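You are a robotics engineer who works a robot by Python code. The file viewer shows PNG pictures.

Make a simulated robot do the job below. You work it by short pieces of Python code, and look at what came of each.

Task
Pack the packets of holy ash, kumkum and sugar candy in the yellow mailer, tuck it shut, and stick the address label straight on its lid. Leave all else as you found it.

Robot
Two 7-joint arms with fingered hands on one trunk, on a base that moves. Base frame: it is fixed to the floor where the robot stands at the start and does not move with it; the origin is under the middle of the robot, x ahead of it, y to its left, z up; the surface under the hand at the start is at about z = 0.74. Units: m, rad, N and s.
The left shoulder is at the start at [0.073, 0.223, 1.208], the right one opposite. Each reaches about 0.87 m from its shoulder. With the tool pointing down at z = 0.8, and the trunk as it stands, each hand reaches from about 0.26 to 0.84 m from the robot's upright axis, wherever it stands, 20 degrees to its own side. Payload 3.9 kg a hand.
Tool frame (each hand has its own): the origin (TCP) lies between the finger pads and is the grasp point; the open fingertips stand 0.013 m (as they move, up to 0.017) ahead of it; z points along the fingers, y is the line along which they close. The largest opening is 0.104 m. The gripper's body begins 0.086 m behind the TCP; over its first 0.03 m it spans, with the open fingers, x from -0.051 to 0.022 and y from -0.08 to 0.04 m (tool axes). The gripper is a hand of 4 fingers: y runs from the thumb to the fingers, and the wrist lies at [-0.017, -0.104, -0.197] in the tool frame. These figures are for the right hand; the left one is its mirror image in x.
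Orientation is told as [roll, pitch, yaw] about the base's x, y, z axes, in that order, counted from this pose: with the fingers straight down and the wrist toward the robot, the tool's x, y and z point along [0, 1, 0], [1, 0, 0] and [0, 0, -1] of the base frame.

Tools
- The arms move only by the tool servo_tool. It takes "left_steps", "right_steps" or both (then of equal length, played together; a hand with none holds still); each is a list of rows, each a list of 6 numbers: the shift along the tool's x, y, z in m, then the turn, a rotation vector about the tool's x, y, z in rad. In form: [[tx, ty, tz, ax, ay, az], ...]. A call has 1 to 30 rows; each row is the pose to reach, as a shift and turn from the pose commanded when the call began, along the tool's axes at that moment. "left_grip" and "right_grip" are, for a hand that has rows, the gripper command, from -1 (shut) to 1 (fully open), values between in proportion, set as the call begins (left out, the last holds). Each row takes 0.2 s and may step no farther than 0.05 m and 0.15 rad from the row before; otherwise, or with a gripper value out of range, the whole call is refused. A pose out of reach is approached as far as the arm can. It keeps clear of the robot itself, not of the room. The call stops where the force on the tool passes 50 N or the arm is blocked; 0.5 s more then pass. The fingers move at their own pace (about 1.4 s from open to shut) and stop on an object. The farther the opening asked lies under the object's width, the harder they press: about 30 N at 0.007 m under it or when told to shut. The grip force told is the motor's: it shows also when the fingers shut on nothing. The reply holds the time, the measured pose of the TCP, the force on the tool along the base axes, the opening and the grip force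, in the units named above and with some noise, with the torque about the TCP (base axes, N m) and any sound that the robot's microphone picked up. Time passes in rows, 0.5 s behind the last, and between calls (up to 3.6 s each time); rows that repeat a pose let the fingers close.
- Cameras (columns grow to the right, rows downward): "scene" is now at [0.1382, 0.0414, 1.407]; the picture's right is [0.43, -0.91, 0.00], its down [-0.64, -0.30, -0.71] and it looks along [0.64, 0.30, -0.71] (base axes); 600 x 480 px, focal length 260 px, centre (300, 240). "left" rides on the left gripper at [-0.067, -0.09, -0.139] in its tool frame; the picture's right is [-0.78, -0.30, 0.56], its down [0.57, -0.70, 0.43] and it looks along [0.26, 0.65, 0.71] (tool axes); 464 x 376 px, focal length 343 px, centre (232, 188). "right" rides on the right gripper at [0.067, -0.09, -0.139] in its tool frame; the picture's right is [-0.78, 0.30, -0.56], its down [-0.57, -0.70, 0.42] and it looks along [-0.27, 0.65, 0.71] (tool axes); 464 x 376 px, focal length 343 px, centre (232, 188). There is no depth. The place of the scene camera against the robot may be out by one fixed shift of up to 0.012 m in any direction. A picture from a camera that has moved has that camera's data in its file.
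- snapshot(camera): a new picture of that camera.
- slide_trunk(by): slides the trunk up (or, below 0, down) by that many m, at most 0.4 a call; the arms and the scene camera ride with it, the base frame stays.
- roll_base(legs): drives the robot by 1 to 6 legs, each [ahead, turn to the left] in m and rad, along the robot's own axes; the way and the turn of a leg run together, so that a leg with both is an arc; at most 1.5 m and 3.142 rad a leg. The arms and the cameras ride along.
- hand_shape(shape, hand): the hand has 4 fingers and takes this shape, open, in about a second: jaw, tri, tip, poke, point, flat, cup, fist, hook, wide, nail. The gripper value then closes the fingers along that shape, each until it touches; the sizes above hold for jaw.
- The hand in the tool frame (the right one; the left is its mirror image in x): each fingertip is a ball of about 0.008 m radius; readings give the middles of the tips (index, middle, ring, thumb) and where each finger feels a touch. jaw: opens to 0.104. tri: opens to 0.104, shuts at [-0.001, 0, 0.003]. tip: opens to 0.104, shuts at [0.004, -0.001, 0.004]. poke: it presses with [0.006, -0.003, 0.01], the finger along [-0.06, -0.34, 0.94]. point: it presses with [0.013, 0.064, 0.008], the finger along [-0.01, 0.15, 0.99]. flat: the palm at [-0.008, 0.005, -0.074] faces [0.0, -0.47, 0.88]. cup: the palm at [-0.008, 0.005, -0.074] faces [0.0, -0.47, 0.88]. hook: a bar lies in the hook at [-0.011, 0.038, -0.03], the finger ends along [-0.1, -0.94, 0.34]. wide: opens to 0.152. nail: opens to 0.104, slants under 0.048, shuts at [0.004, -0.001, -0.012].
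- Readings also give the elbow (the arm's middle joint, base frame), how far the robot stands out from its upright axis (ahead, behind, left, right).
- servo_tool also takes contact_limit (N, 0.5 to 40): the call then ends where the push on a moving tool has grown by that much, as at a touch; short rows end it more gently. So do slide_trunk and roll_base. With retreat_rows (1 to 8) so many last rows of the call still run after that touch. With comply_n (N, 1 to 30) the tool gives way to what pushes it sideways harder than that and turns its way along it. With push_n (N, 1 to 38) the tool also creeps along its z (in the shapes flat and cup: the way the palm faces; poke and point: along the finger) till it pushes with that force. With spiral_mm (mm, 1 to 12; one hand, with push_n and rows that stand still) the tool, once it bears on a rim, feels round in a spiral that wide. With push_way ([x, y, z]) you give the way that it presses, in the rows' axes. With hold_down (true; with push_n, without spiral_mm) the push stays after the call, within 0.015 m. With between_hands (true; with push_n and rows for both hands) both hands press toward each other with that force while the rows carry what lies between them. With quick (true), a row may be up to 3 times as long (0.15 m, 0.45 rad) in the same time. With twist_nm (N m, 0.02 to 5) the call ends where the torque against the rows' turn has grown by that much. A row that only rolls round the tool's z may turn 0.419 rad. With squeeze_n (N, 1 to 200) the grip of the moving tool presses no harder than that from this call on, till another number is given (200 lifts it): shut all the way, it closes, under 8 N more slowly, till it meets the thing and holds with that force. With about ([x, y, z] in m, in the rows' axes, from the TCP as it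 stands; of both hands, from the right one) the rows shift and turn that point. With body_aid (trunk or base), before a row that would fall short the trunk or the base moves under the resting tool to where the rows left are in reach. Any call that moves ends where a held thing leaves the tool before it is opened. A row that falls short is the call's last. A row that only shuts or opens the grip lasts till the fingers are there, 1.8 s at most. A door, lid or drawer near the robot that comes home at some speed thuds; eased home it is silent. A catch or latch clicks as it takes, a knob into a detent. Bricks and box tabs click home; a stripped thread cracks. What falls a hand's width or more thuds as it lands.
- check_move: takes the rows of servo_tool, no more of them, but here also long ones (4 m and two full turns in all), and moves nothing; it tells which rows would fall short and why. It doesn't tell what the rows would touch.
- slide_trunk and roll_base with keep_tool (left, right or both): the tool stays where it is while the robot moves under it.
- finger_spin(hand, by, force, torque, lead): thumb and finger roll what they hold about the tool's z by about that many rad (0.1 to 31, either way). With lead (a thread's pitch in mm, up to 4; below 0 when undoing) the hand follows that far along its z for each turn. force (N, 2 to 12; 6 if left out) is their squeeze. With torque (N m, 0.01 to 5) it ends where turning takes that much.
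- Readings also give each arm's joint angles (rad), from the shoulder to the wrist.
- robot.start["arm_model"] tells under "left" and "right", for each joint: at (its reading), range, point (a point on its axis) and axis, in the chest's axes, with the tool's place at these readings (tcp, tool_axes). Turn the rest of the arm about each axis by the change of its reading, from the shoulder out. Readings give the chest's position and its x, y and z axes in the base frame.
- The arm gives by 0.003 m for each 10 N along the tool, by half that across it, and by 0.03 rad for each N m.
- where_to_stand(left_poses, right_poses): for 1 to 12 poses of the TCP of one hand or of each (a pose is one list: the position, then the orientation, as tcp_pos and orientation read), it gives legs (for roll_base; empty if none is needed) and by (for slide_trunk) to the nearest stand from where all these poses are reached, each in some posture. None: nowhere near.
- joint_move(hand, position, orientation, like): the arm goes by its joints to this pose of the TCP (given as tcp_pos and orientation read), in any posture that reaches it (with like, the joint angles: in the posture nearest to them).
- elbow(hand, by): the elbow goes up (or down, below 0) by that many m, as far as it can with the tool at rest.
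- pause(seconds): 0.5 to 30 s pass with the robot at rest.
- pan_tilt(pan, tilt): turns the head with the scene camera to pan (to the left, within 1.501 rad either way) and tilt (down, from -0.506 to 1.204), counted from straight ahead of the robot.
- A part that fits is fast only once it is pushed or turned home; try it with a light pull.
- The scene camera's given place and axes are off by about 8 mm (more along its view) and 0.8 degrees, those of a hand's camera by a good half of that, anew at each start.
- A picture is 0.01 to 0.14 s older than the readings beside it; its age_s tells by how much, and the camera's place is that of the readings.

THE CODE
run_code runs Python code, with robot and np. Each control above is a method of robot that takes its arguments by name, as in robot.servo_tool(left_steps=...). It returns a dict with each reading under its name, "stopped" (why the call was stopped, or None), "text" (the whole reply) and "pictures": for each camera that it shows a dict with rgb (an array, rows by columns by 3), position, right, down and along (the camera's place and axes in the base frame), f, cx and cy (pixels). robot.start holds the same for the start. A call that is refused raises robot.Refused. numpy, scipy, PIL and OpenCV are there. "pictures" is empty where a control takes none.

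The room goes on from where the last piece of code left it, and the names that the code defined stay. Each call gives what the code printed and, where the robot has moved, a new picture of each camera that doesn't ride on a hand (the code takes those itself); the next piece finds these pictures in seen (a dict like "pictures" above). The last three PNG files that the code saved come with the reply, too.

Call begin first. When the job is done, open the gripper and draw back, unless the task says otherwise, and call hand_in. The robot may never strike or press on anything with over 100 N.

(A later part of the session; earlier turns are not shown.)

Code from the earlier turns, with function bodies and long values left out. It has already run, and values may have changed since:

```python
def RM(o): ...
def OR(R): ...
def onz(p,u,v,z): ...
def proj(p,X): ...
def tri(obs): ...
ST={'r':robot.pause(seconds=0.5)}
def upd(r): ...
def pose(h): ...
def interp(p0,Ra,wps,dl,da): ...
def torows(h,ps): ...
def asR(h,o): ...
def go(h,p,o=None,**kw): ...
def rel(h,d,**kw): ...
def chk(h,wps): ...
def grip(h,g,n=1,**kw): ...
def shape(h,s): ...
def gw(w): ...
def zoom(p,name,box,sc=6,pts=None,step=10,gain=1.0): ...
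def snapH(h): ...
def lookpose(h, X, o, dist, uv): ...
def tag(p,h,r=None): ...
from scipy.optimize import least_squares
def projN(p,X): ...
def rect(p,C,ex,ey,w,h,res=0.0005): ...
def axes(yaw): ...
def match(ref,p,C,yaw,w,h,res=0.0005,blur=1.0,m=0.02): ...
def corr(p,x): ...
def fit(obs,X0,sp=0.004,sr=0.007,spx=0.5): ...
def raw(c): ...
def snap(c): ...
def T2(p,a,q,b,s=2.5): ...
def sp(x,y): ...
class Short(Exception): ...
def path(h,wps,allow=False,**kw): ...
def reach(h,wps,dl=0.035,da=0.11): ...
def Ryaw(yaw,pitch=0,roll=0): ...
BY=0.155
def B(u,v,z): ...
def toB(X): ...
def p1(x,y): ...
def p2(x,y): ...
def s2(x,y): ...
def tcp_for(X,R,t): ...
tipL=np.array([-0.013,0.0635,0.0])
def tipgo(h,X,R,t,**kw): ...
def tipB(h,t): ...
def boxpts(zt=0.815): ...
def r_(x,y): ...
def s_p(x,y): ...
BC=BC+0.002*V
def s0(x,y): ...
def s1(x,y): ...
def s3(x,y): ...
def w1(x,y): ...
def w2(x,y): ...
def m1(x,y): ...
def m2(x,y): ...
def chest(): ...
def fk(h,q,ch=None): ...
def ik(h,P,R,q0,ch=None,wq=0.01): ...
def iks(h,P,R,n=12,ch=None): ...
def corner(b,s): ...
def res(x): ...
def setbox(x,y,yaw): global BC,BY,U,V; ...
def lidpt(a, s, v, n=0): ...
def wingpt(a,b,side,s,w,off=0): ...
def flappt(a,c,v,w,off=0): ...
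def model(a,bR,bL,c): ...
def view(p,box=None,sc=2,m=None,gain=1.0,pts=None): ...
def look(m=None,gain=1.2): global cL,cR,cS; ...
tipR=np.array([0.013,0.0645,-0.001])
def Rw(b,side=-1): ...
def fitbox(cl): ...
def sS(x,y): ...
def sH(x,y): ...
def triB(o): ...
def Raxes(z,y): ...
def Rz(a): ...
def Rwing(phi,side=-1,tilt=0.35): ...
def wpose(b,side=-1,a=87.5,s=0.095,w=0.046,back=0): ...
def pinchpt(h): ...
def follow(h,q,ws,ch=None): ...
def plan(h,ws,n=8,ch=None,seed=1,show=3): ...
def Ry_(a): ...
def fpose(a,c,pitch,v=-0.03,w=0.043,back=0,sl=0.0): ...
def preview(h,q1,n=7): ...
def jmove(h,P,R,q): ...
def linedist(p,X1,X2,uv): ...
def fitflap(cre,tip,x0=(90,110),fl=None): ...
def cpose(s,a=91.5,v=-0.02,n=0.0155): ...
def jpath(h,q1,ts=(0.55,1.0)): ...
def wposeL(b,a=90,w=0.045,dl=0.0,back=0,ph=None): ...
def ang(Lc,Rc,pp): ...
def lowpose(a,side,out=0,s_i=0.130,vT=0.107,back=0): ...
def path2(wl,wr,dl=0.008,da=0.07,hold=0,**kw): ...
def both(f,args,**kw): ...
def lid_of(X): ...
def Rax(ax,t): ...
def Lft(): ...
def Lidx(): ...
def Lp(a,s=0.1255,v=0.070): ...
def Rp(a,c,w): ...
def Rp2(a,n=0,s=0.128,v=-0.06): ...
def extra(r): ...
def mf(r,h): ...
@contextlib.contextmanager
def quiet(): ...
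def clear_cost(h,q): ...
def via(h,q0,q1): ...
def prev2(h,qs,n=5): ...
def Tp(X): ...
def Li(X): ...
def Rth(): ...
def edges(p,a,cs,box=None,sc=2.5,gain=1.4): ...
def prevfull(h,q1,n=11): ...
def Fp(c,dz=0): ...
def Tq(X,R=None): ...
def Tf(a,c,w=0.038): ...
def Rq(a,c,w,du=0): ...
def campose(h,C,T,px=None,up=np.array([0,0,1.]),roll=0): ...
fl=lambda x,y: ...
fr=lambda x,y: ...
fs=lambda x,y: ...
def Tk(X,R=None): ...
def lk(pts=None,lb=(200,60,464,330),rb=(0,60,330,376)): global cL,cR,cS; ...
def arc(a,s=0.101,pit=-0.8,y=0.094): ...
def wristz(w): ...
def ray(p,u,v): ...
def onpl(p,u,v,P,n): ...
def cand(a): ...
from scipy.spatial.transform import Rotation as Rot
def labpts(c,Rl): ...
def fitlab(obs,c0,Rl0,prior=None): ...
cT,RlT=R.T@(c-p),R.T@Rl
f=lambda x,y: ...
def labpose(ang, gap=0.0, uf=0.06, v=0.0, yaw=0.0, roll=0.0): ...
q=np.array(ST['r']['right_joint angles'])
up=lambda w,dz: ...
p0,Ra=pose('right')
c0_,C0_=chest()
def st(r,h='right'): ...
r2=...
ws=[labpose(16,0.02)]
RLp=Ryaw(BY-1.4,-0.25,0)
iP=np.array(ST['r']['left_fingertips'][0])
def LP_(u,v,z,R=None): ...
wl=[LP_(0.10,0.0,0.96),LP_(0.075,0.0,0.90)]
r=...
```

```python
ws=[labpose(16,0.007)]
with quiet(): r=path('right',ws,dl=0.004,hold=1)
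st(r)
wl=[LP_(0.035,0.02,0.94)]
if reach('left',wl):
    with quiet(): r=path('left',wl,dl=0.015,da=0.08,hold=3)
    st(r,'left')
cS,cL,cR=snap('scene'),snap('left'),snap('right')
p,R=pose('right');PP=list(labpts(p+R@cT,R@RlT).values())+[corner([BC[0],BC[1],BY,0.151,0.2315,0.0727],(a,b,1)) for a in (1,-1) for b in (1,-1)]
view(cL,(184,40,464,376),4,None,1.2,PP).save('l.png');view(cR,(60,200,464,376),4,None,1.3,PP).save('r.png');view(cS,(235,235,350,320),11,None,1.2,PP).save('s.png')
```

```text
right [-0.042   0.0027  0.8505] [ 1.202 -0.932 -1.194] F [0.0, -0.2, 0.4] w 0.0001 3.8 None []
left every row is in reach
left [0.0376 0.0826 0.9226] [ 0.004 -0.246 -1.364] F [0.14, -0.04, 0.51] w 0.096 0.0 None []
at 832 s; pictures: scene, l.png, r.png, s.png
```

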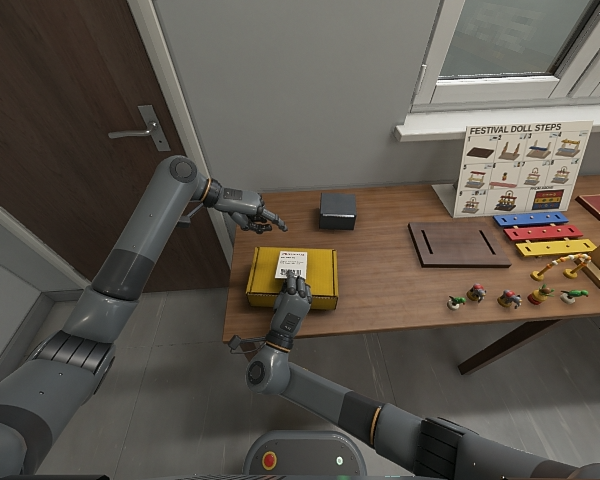

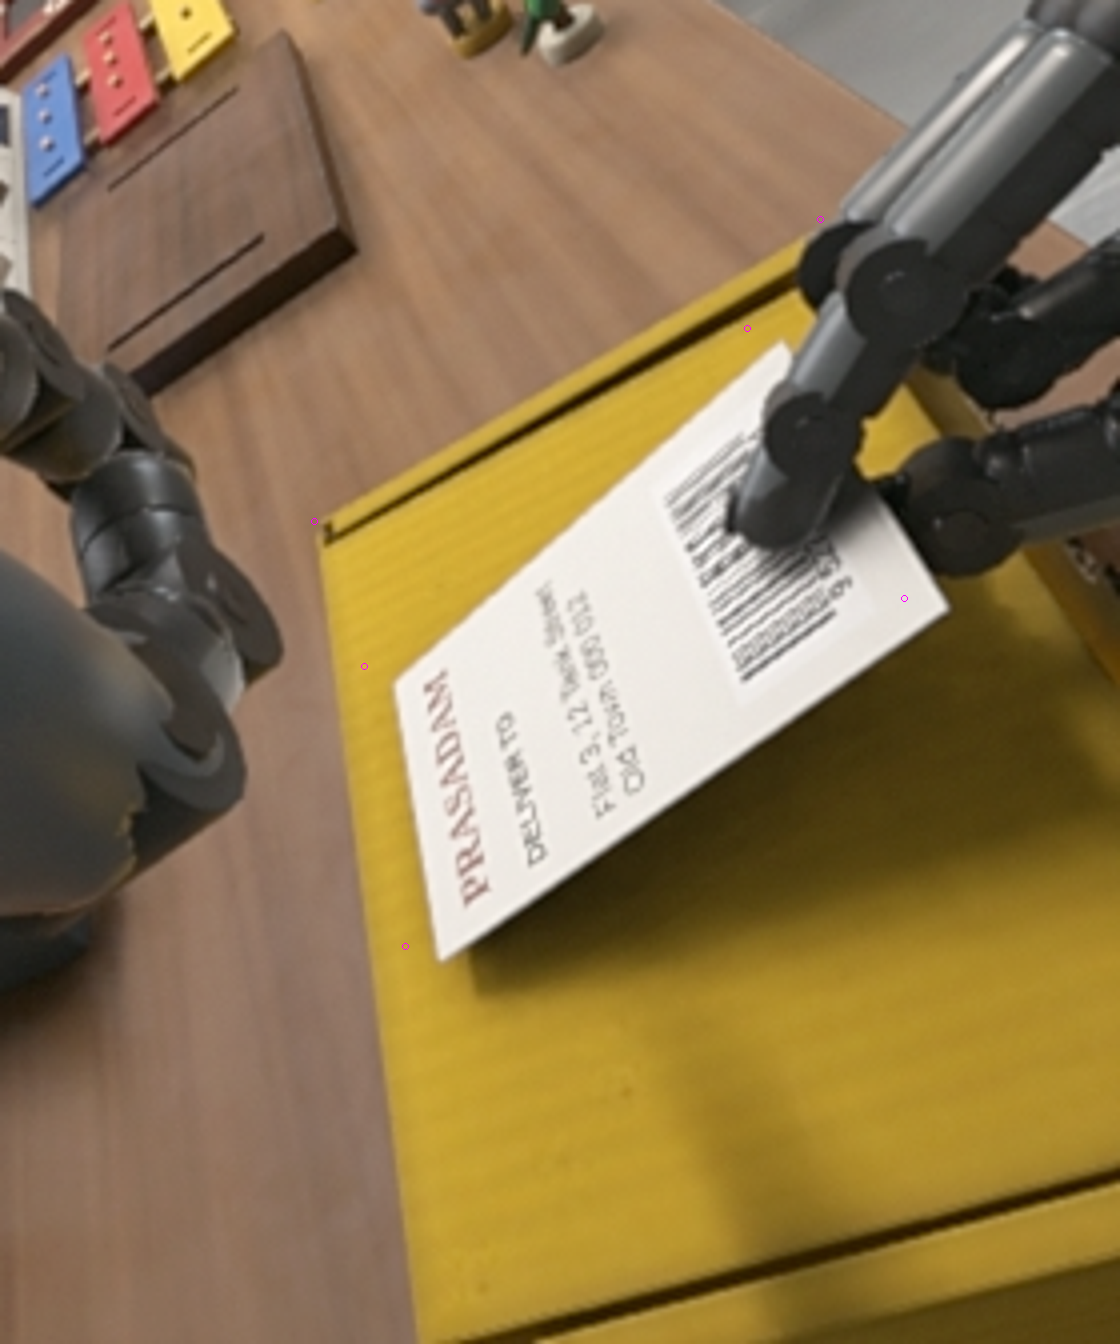

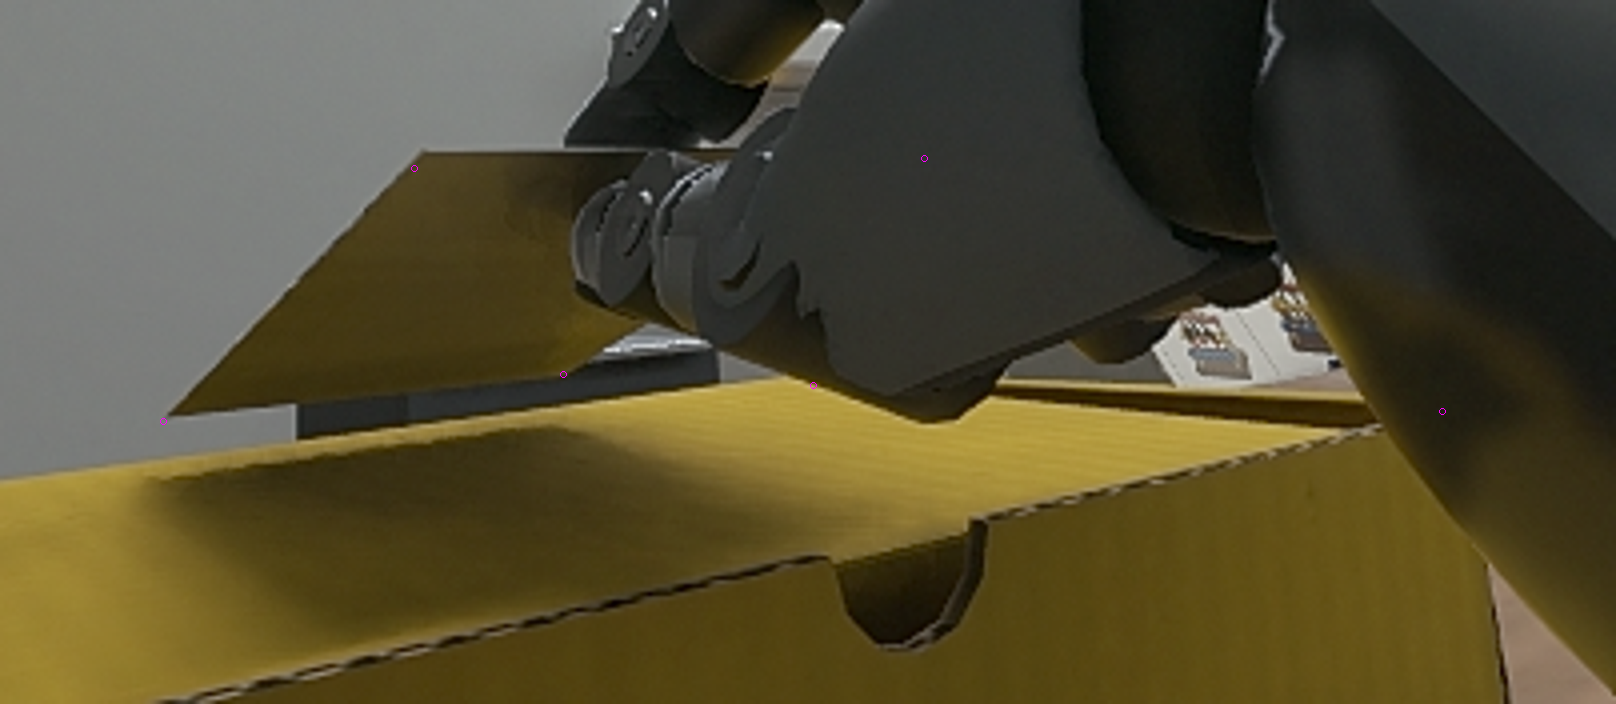

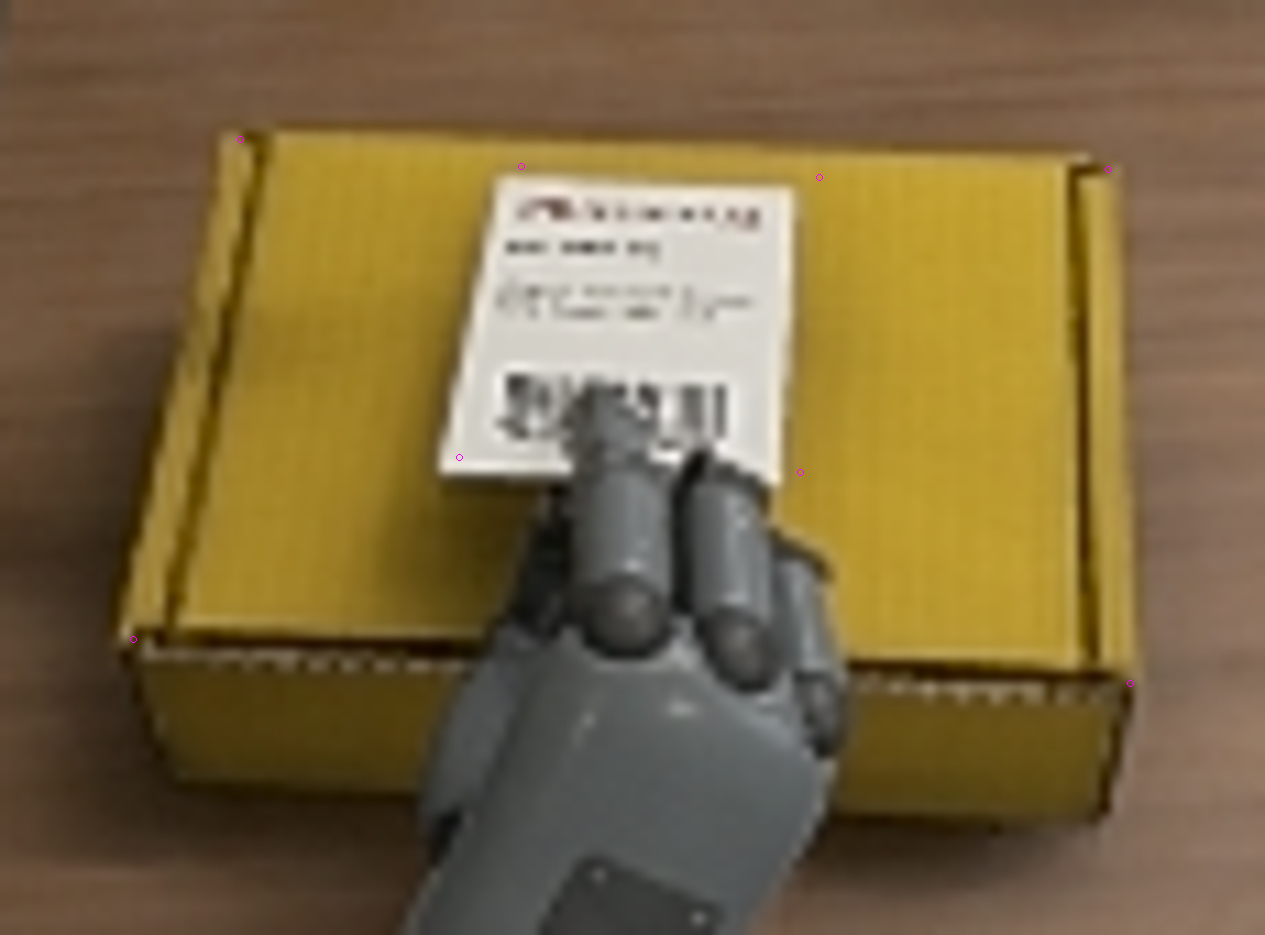

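```python
def adj(p,x):
    Q=Rot.from_rotvec(x[3:]).as_matrix();q=dict(p);q['position']=p['position']+x[:3]
    for k in ('right','down','along'): q[k]=Q@p[k]
    return q
def linres(p,A,Bq,uv):
    a,b=proj(p,A),proj(p,Bq);d=(b-a)/np.linalg.norm(b-a);e=np.array(uv)-a;return d[0]*e[1]-d[1]*e[0]
hu,hv,zr=0.0755,0.11575,0.813
EDG={'hinge':((hu,-0.1,0.8148),(hu,0.1,0.8148)),'right':((-hu,-hv,zr),(hu,-hv,zr)),'left':((-hu,hv,zr),(hu,hv,zr)),'front':((-hu,-hv,zr),(-hu,hv,zr))}
def joint(cams,bp,bl,lo,flat=False):
    names=list(cams)
    def res(x):
        cs={n:adj(cams[n],x[6+6*i:12+6*i]) for i,n in enumerate(names)}
        Rl=Rot.from_euler('xyz',x[3:6]).as_matrix();Rb=Rot.from_euler('z',BY).as_matrix()
        P=labpts(B(*x[:3]),Rb@Rl);e=[]
        for n,k,uv in lo: e+=list((proj(cs[n],P[k])-uv)/0.5)
        for n,X,uv in bp: e+=list((proj(cs[n],B(*X))-uv)/0.7)
        for n,k,uv in bl: e.append(linres(cs[n],B(*EDG[k][0]),B(*EDG[k][1]),uv)/0.5)
        for i,n in enumerate(names): e+=list(x[6+6*i:9+6*i]/0.005)+list(x[9+6*i:12+6*i]/0.012)
        return np.array(e)
    x0=np.r_[0,0,0.83,0,0.28*(not flat),0,np.zeros(6*len(names))]
    s=least_squares(res,x0,x_scale=0.01);x=s.x
    cov=np.linalg.inv(s.jac.T@s.jac)
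    print('centre',np.round(x[:3],4),'rpy deg',np.round(np.degrees(x[3:6]),2),'+-',np.round(np.degrees(np.sqrt(np.diag(cov)[3:6])),2),'rms',np.round(np.sqrt(np.mean(s.fun**2)),2))
    P=labpts(x[:3],Rot.from_euler('xyz',x[3:6]).as_matrix());print({k:np.round(v,4) for k,v in P.items()})
    print({n:np.round(x[6+6*i:12+6*i],4) for i,n in enumerate(names)})
    return x,s
fl_=lambda x,y:np.array([184+x/4,40+y/4]);fr_=lambda x,y:np.array([60+x/4,200+y/4]);fs_=lambda x,y:np.array([235+x/11,235+y/11])
bp=[('L',(hu,-hv,zr),fl_(317,524)),('S',(hu,hv,zr),fs_(220,131)),('S',(hu,-hv,zr),fs_(1115,167)),('S',(-hu,hv,zr),fs_(118,632)),('S',(-hu,-hv,zr),fs_(1137,680)),('R',(-hu,0,zr),fr_(913,539))]
bl=[('L','hinge',fl_(*q_)) for q_ in ((322,560),(370,950),(418,1340))]+[('L','right',fl_(800,240)),('L','right',fl_(560,380)),('L','left',fl_(750,1344)),('L','left',fl_(1120,1245))]
bl+=[('R','front',fr_(*q_)) for q_ in ((190,704),(830,559),(1380,428))]+[('R','hinge',fr_(0,478)),('R','hinge',fr_(775,380))]
lo=[('L','fl',fl_(441,961)),('L','fr',fl_(393,684)),('L','nr',fl_(784,341)),('L','nl',fl_(950,608)),('R','nl',fr_(423,151)),('R','fl',fr_(165,416)),('R','fr',fr_(568,372)),('S','fl',fs_(498,176)),('S','fr',fs_(797,186)),('S','nl',fs_(440,471)),('S','nr',fs_(780,485))]
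x,s=joint({'L':cL,'R':cR,'S':cS},bp,bl,lo);print(np.round(s.fun,1))
```

```text
centre [0.0017 0.0037 0.8389] rpy deg [ 0.92 16.42 -0.03] +- [0.27 0.23 0.24] rms 1.07
{'fl': array([0.057 , 0.0426, 0.8232]), 'fr': array([ 0.0566, -0.0351,  0.822 ]), 'nl': array([-0.0533,  0.0426,  0.8557]), 'nr': array([-0.0537, -0.0351,  0.8545])}
{'L': array([-0.0012, -0.0027,  0.0027,  0.005 , -0.0038,  0.0032]), 'R': array([0.0035, 0.0006, 0.0021, 0.0066, 0.0095, 0.0055]), 'S': array([ 0.003 ,  0.0017, -0.005 , -0.0023,  0.0008, -0.002 ])}
[-2.9  2.9 -0.7 -1.2  0.  -2.5  0.9  1.2  1.4 -0.2 -2.3  0.2  2.7  1.5
 -0.2 -0.5  0.2  0.4 -0.9 -0.6  0.3  0.2  1.   0.9  1.6  0.3 -1.  -0.4
  0.9  0.7 -0.8  0.1 -1.7 -0.1 -0.5  0.5  1.4  0.3  1.5 -1.8 -0.   0.3
 -1.1  0.8  0.4 -1.8 -0.2 -0.5  0.5  0.4 -0.3  0.3  0.7  0.1  0.4  0.6
  0.8  0.5  0.6  0.3 -1.  -0.2  0.1 -0.2]
at 832 s; pictures: none, as the robot has not moved
```

```python
def LPs(ang,gap): return labpose(ang,gap-0.0006,uf=0.063,v=-0.0035,roll=np.radians(-0.9))
with quiet(): r=path('right',[LPs(16,0.005)],dl=0.002,hold=1)
with quiet(): r=path('right',[LPs(16,-0.0007)],dl=0.001,hold=3)
st(r)
def shots(PP=None):
    global cS,cL,cR
    cS,cL,cR=snap('scene'),snap('left'),snap('right')
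    view(cL,(184,40,464,376),4,None,1.2,PP).save('l.png');view(cR,(60,200,464,376),4,None,1.3,PP).save('r.png');view(cS,(235,235,350,320),11,None,1.2,PP).save('s.png')
shots()
```

```text
right [-0.0421 -0.0019  0.8405] [ 1.204 -0.946 -1.192] F [-0.06, -0.08, -0.09] w 0.0001 3.9 None []
at 835 s; pictures: scene, l.png, r.png, s.png
```

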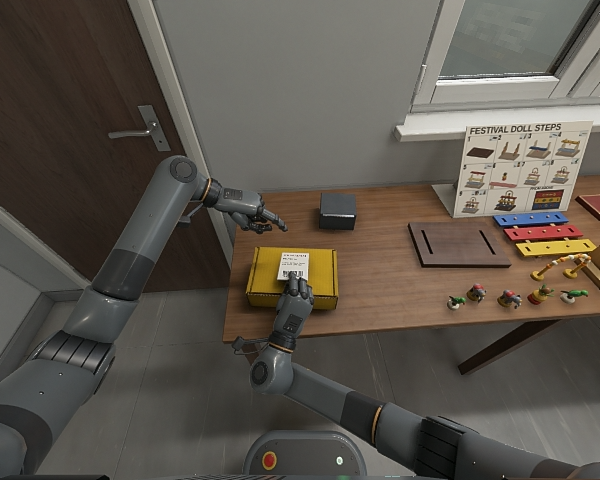

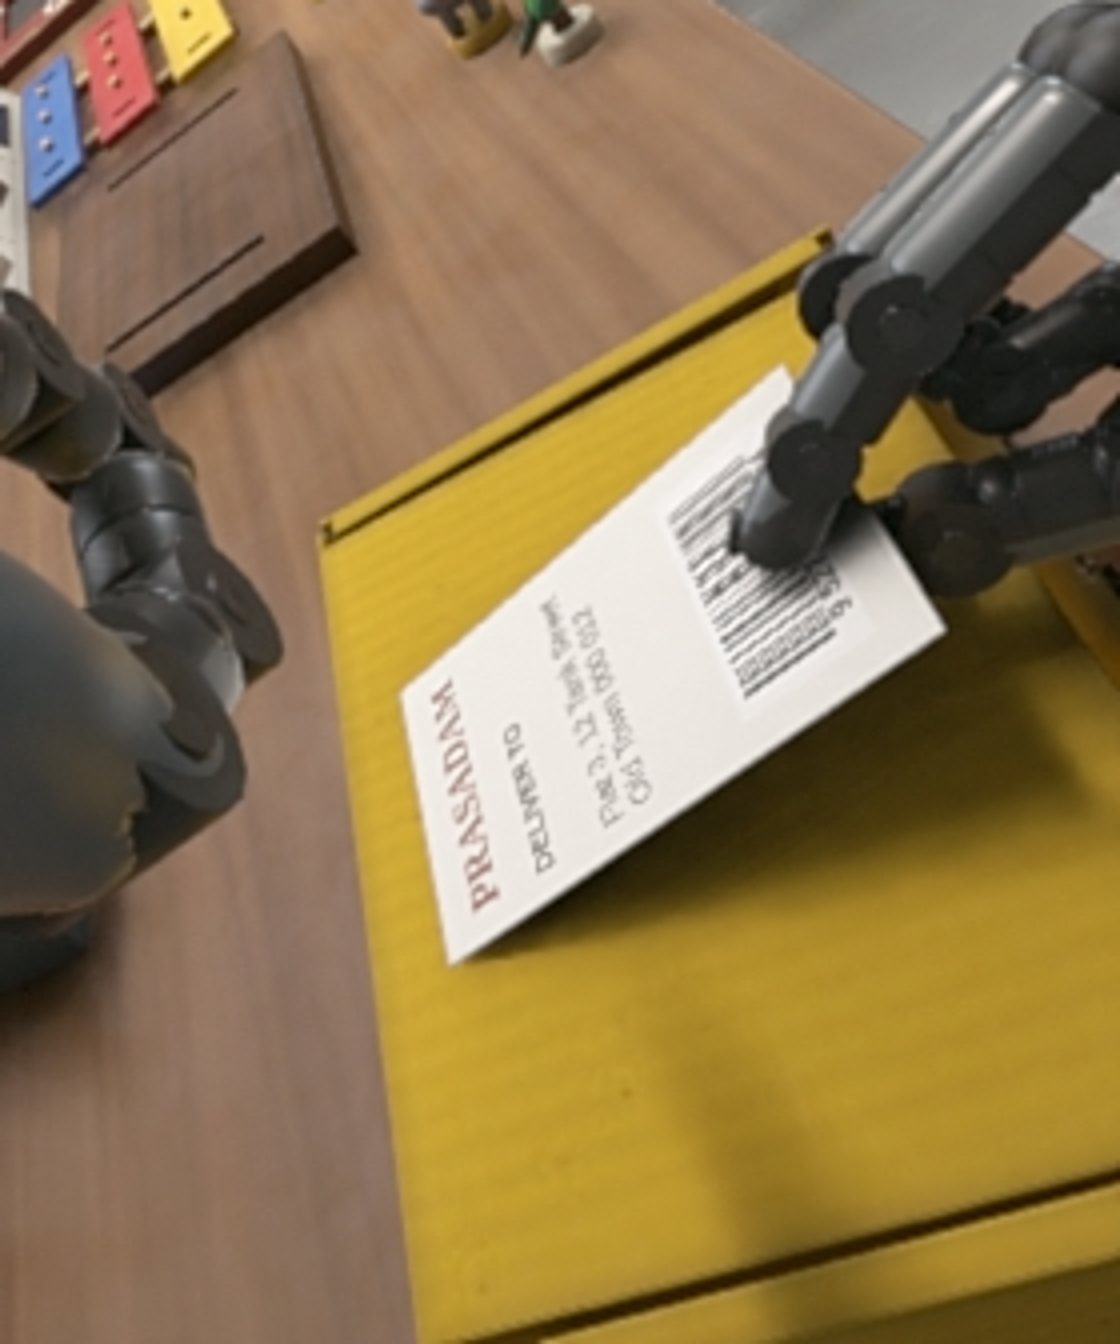

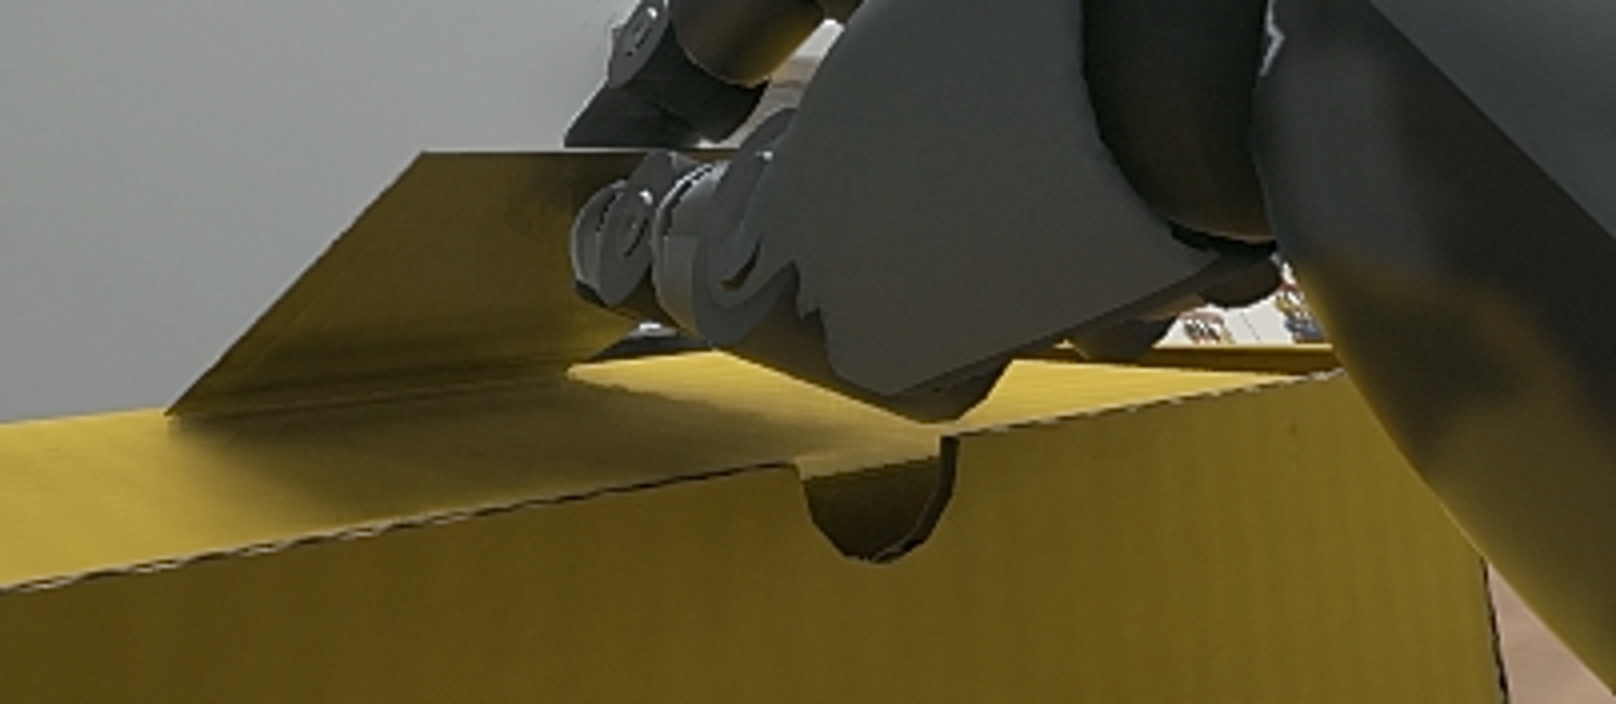

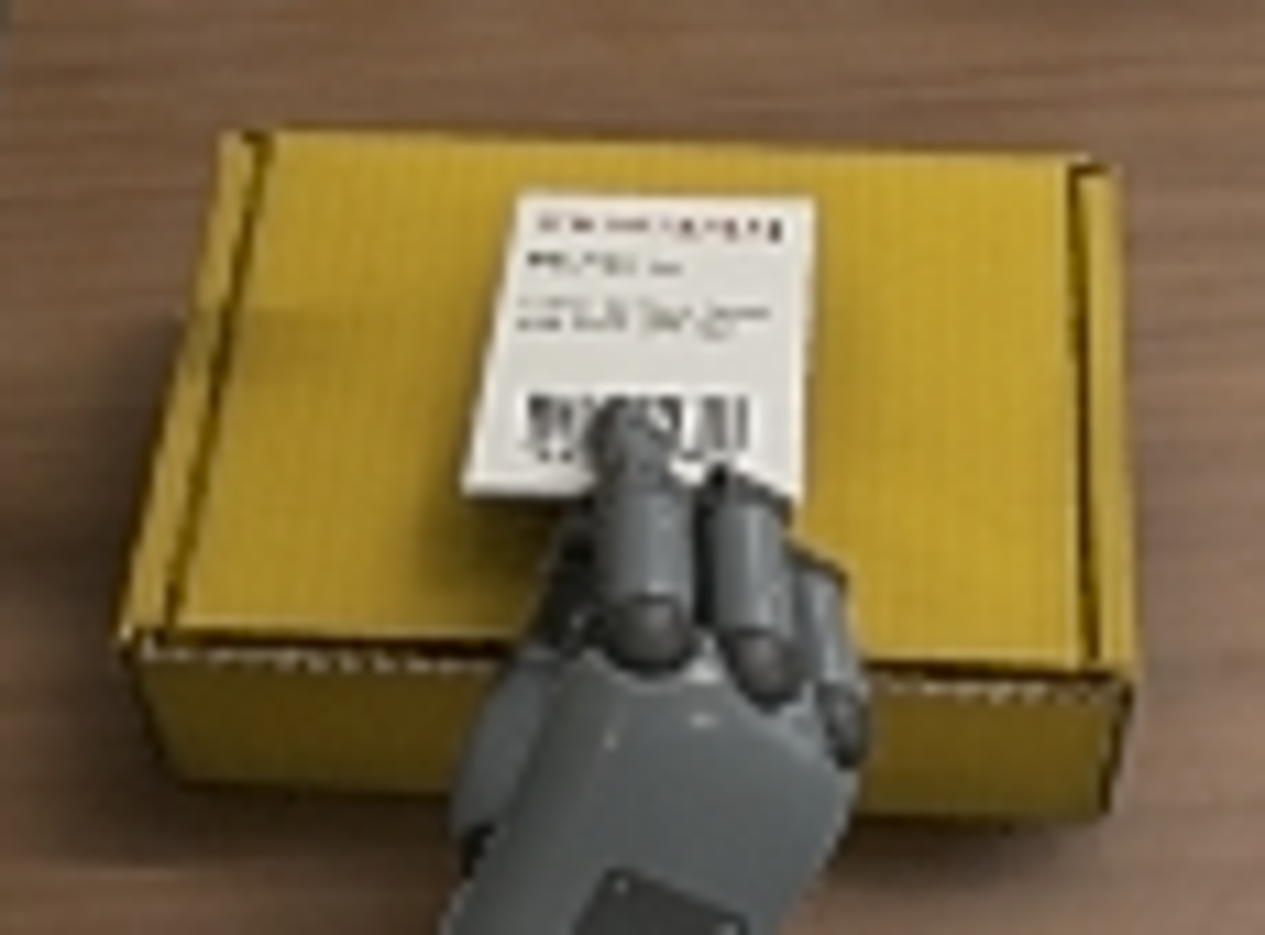

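```python
bp=[('L',(hu,-hv,zr),fl_(317,524)),('L',(-hu,-hv,zr),fl_(828,227)),('S',(hu,hv,zr),fs_(220,131)),('S',(hu,-hv,zr),fs_(1115,167)),('S',(-hu,hv,zr),fs_(118,632)),('S',(-hu,-hv,zr),fs_(1137,680)),('R',(-hu,0,zr),fr_(880,449))]
bl=[('L','hinge',fl_(*q_)) for q_ in ((322,560),(370,950),(418,1340))]+[('L','right',fl_(800,240)),('L','right',fl_(560,380)),('L','left',fl_(750,1344)),('L','left',fl_(1120,1245))]
bl+=[('R','front',fr_(*q_)) for q_ in ((0,591),(790,465),(1340,374))]+[('R','hinge',fr_(0,424)),('R','hinge',fr_(700,352))]
lo=[('L','fl',fl_(449,966)),('L','fr',fl_(401,694)),('L','nr',fl_(783,364)),('L','nl',fl_(946,630)),('R','nl',fr_(421,152)),('R','fl',fr_(165,414)),('R','fr',fr_(568,368)),('S','fl',fs_(520,192)),('S','fr',fs_(816,198)),('S','nl',fs_(462,494)),('S','nr',fs_(800,503))]
x,s=joint({'L':cL,'R':cR,'S':cS},bp,bl,lo)
# subpixel edges in the left picture
from scipy.ndimage import map_coordinates
def edgefit(p,a,b,ch=2,w=4,n=30):
    a,b=np.array(a,float),np.array(b,float);d=(b-a)/np.linalg.norm(b-a);nn=np.array([-d[1],d[0]])
    im=p['rgb'].astype(float);im=im@np.array(ch) if not np.isscalar(ch) else im[...,ch]
    out=[]
    for t in np.linspace(0.06,0.94,n):
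        s_=np.arange(-w,w+.01,0.25);Q=a+(b-a)*t+s_[:,None]*nn
        pr=map_coordinates(im,[Q[:,1]-0.5,Q[:,0]-0.5],order=3,mode='nearest');g=np.abs(np.gradient(pr))**3
        out.append(a+(b-a)*t+nn*(g@s_/g.sum()))
    out=np.array(out);m=out.mean(0);e=np.linalg.svd(out-m)[2][0];e*=np.sign(e@d)
    return m-e*np.linalg.norm(b-a)/2,m+e*np.linalg.norm(b-a)/2,np.std((out-m)@np.array([-e[1],e[0]]))
def dirz(p,seg,z):
    A,Bq=toB(onz(p,*seg[0],z)),toB(onz(p,*seg[1],z));d=Bq-A;return np.round(A,4),np.round(Bq,4),round(np.degrees(np.arctan2(d[1],d[0])),2),round(seg[2],2)
print(dirz(cL,edgefit(cL,fl_(401,694),fl_(449,966)),0.8146))
print(dirz(cL,edgefit(cL,fl_(322,560),fl_(418,1340),ch=[0,1,-1]),0.8148))
```

```text
centre [ 0.0038 -0.0004  0.8303] rpy deg [ 0.12 15.86 -0.09] +- [0.27 0.23 0.24] rms 0.98
{'fl': array([0.0592, 0.0384, 0.8146]), 'fr': array([ 0.059 , -0.0393,  0.8145]), 'nl': array([-0.0514,  0.0385,  0.8461]), 'nr': array([-0.0516, -0.0392,  0.8459])}
{'L': array([-0.0019, -0.0024,  0.002 ,  0.0029, -0.0062,  0.0037]), 'R': array([0.0032, 0.0018, 0.0026, 0.0053, 0.0075, 0.0057]), 'S': array([ 0.0044,  0.0015, -0.0049, -0.0017,  0.0017, -0.0014])}
(array([ 0.0573, -0.0345,  0.8146]), array([0.057 , 0.0405, 0.8146]), np.float64(90.18), np.float64(0.08))
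(array([ 0.074 , -0.096 ,  0.8148]), array([0.0745, 0.1058, 0.8148]), np.float64(89.85), np.float64(0.05))
at 835 s; pictures: none, as the robot has not moved
```

```python
wl=[LP_(0.052,0.001,0.90),LP_(0.052,0.001,0.833)]
if reach('left',wl):
    with quiet(): r=path('left',wl,dl=0.01,hold=2,contact_limit=3)
    st(r,'left')
def Lball():
    p,R=pose('left');return toB(p+R@np.array(ST['r']['left_fingertips'][0]))
print(Lball())
cS,cL,cR=snap('scene'),snap('left'),snap('right')
view(cL,(184,40,464,376),3.5,None,1.2).save('l.png');view(cR,(0,140,400,376),4,None,1.3).save('r.png');view(cS,(215,215,350,320),9,None,1.2).save('s.png')
```

```text
left every row is in reach
left [0.054  0.0656 0.8166] [ 0.001 -0.246 -1.372] F [0.0, 0.32, 0.08] w 0.096 0.0 None []
[0.0515 0.0029 0.8322]
at 840 s; pictures: scene, l.png, r.png, s.png
```

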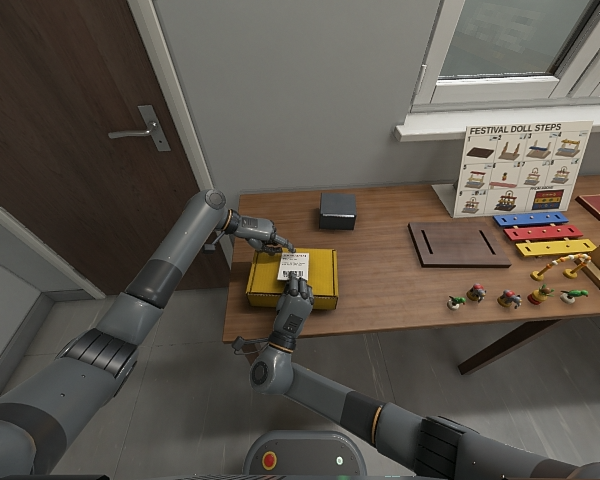

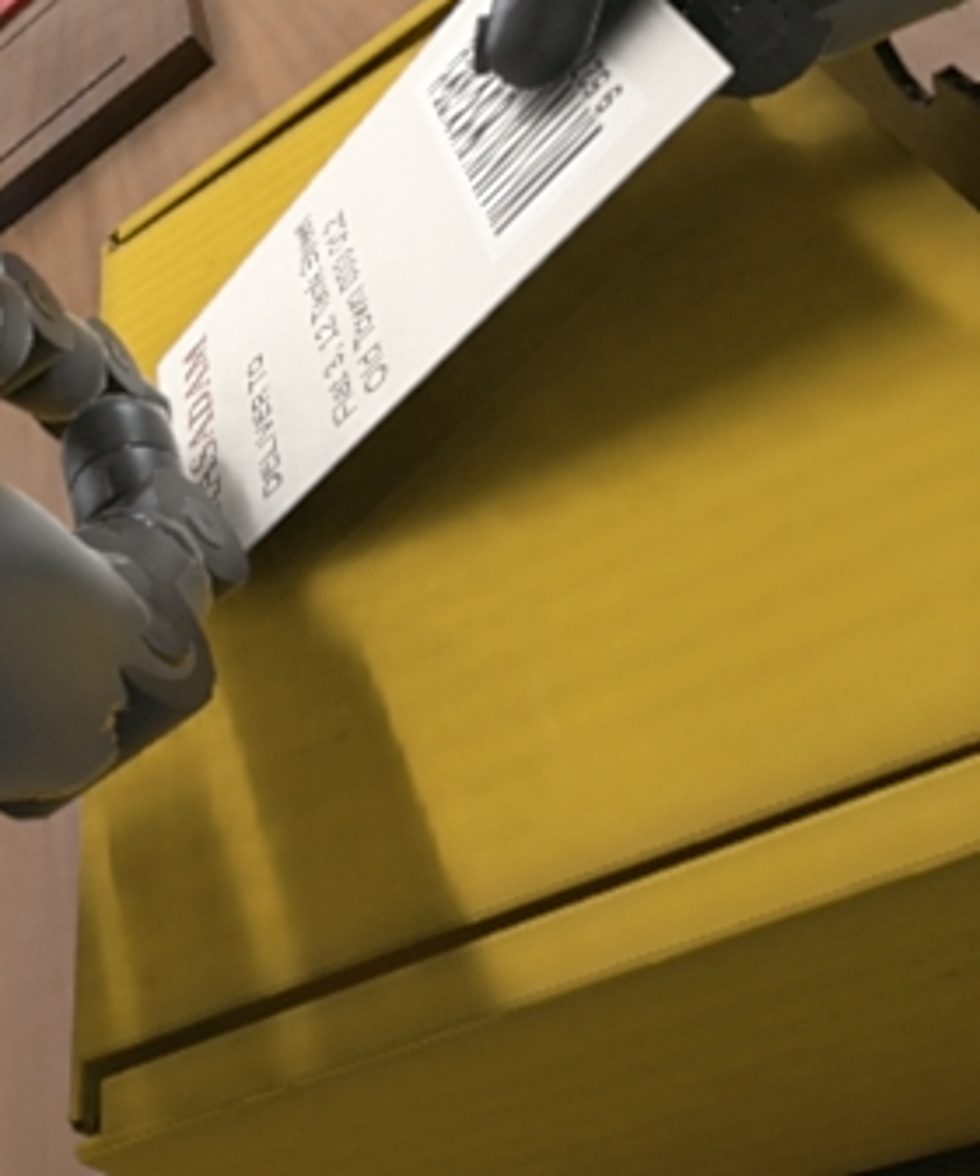

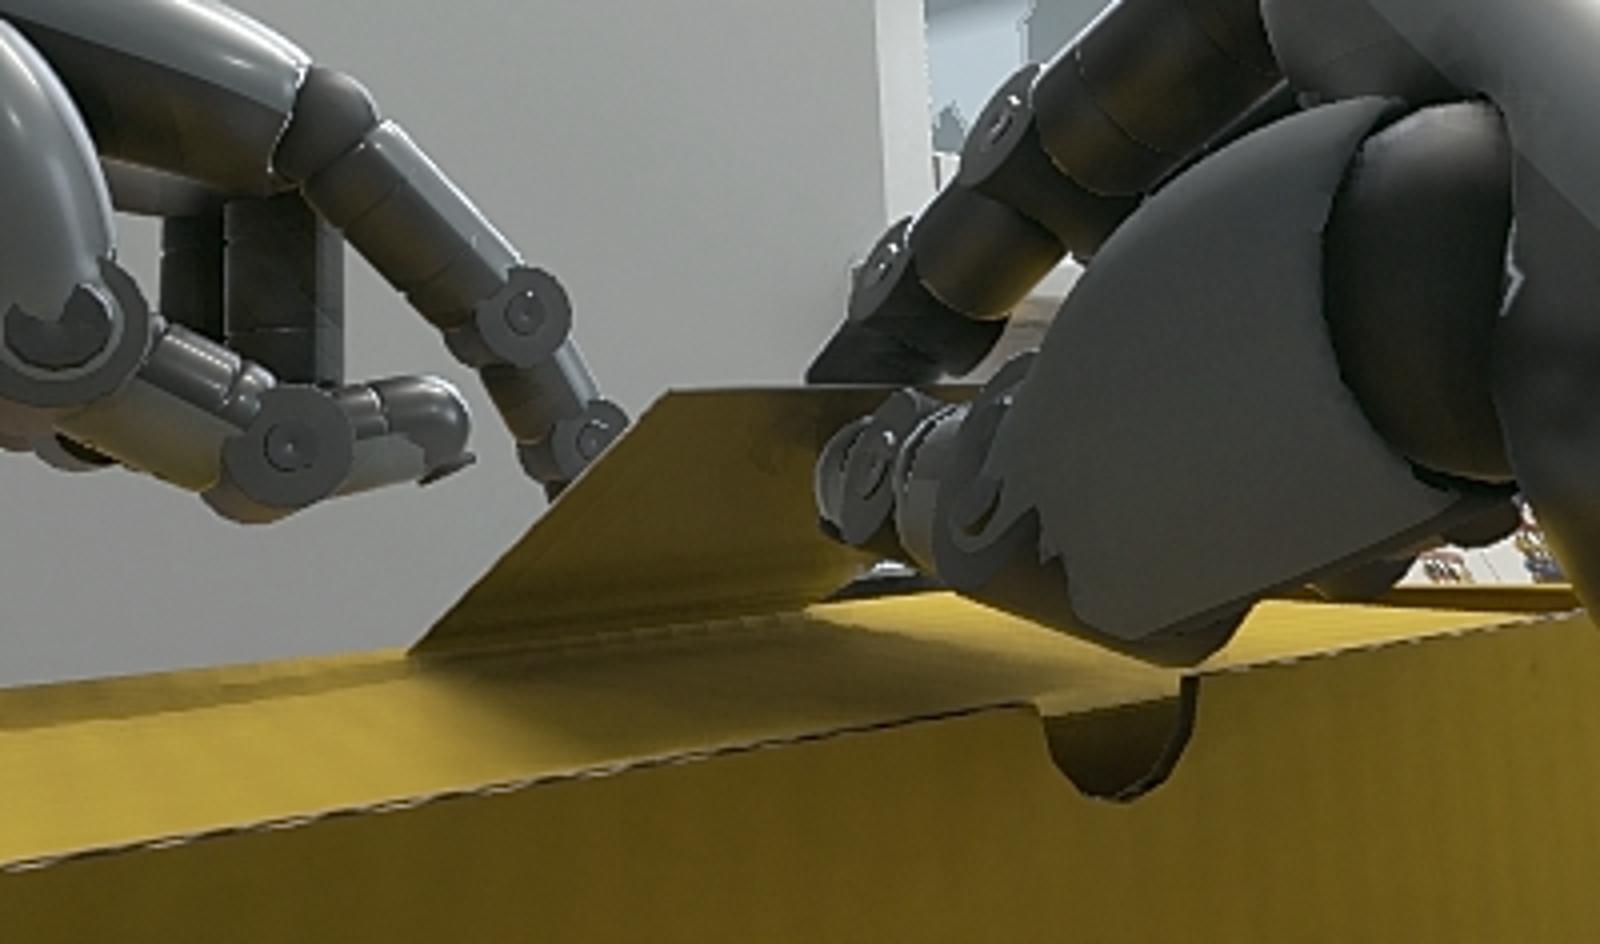

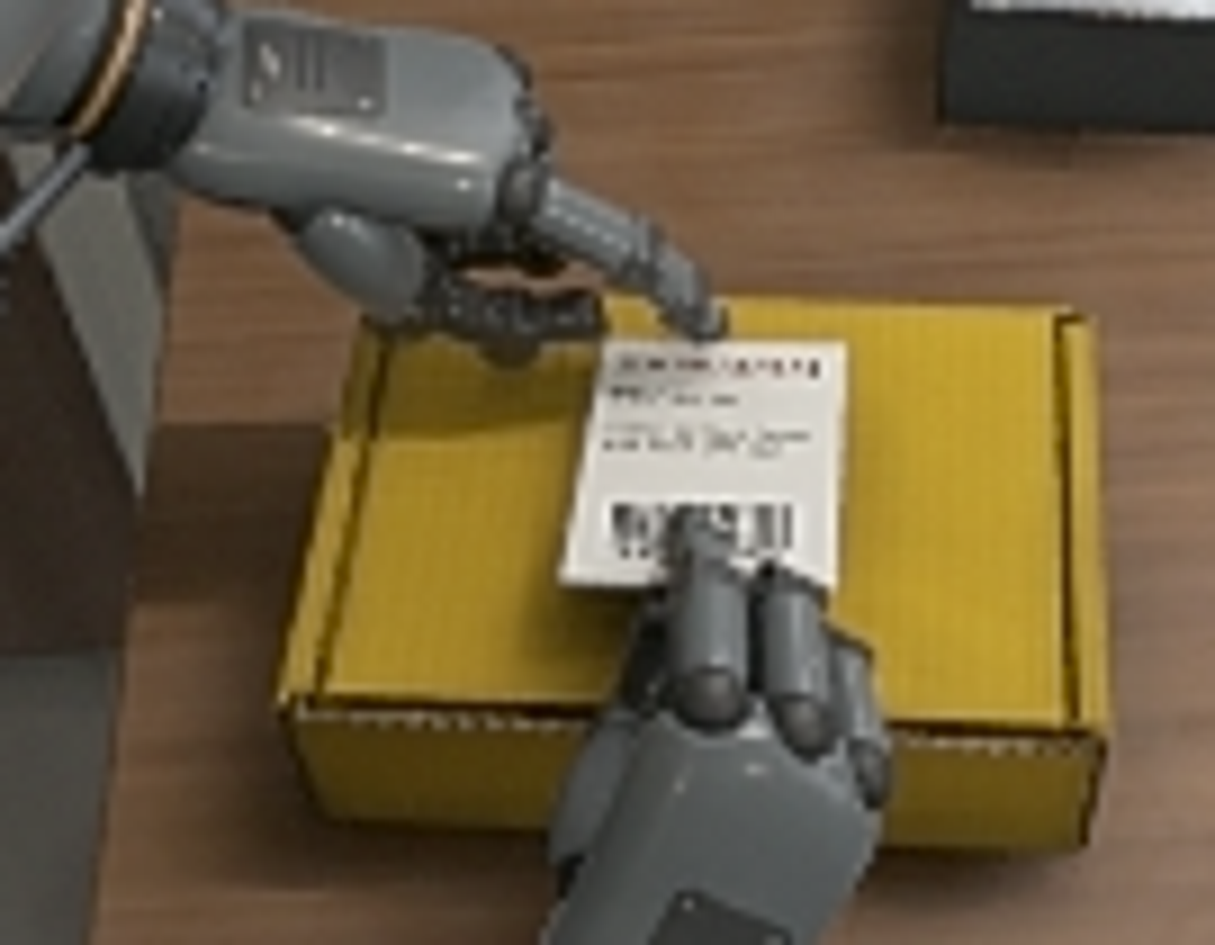

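```python
def touch(r,h): return [l for l in r['text'].split('\n') if l.startswith(h+'_touch')]
with quiet(): r=path('left',[LP_(0.050,-0.001,0.830)],dl=0.003,hold=1)
with quiet(): r=path('left',[LP_(0.050,-0.001,0.821)],dl=0.0005,hold=1,contact_limit=1.5)
st(r,'left');print(Lball(),touch(r,'left'),mf(r,'right'))
def downway(h): return list(np.round(pose(h)[1].T@np.array([0,0,-1.]),4))
r=upd(robot.servo_tool(left_steps=[[0]*6]*6,push_n=2.5,push_way=downway('left'),hold_down=True))
st(r,'left');print(Lball(),touch(r,'left'),mf(r,'right'))
def shots2():
    global cS,cL,cR
    cS,cL,cR=snap('scene'),snap('left'),snap('right')
    view(cL,(184,0,464,376),3,None,1.2).save('l.png');view(cR,(0,140,464,376),3,None,1.3).save('r.png');view(cS,(215,215,350,320),8,None,1.2).save('s.png')
shots2()
```

```text
left [0.0524 0.0624 0.8071] [-0.005 -0.253 -1.359] F [-0.1, -0.1, 1.3] w 0.0 0.1 stopped in row 17 (left hand): the force on the tool changed by as much as was asked; the commanded pose now lies on the row's line, as far along as the tool got ["stopped in row 17 (left hand): the force on the tool changed by as much as was asked; the commanded pose now lies on the row's line, as far along as the tool got"]
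[ 0.0506 -0.0002  0.8232] ['left_touch: [[-0.0151, 0.0605, 0.0067], -, -, -]'] [0.1, -0.6, -0.1]
left [0.0525 0.063  0.8064] [-0.005 -0.253 -1.359] F [0.2, -0.13, 1.83] w 0.096 0.1 None []
[0.0502 0.0011 0.8235] ['left_touch: [[-0.0133, 0.0609, 0.0055], -, -, -]'] [-0.02, 0.11, -0.44]
at 847 s; pictures: scene, l.png, r.png, s.png
```

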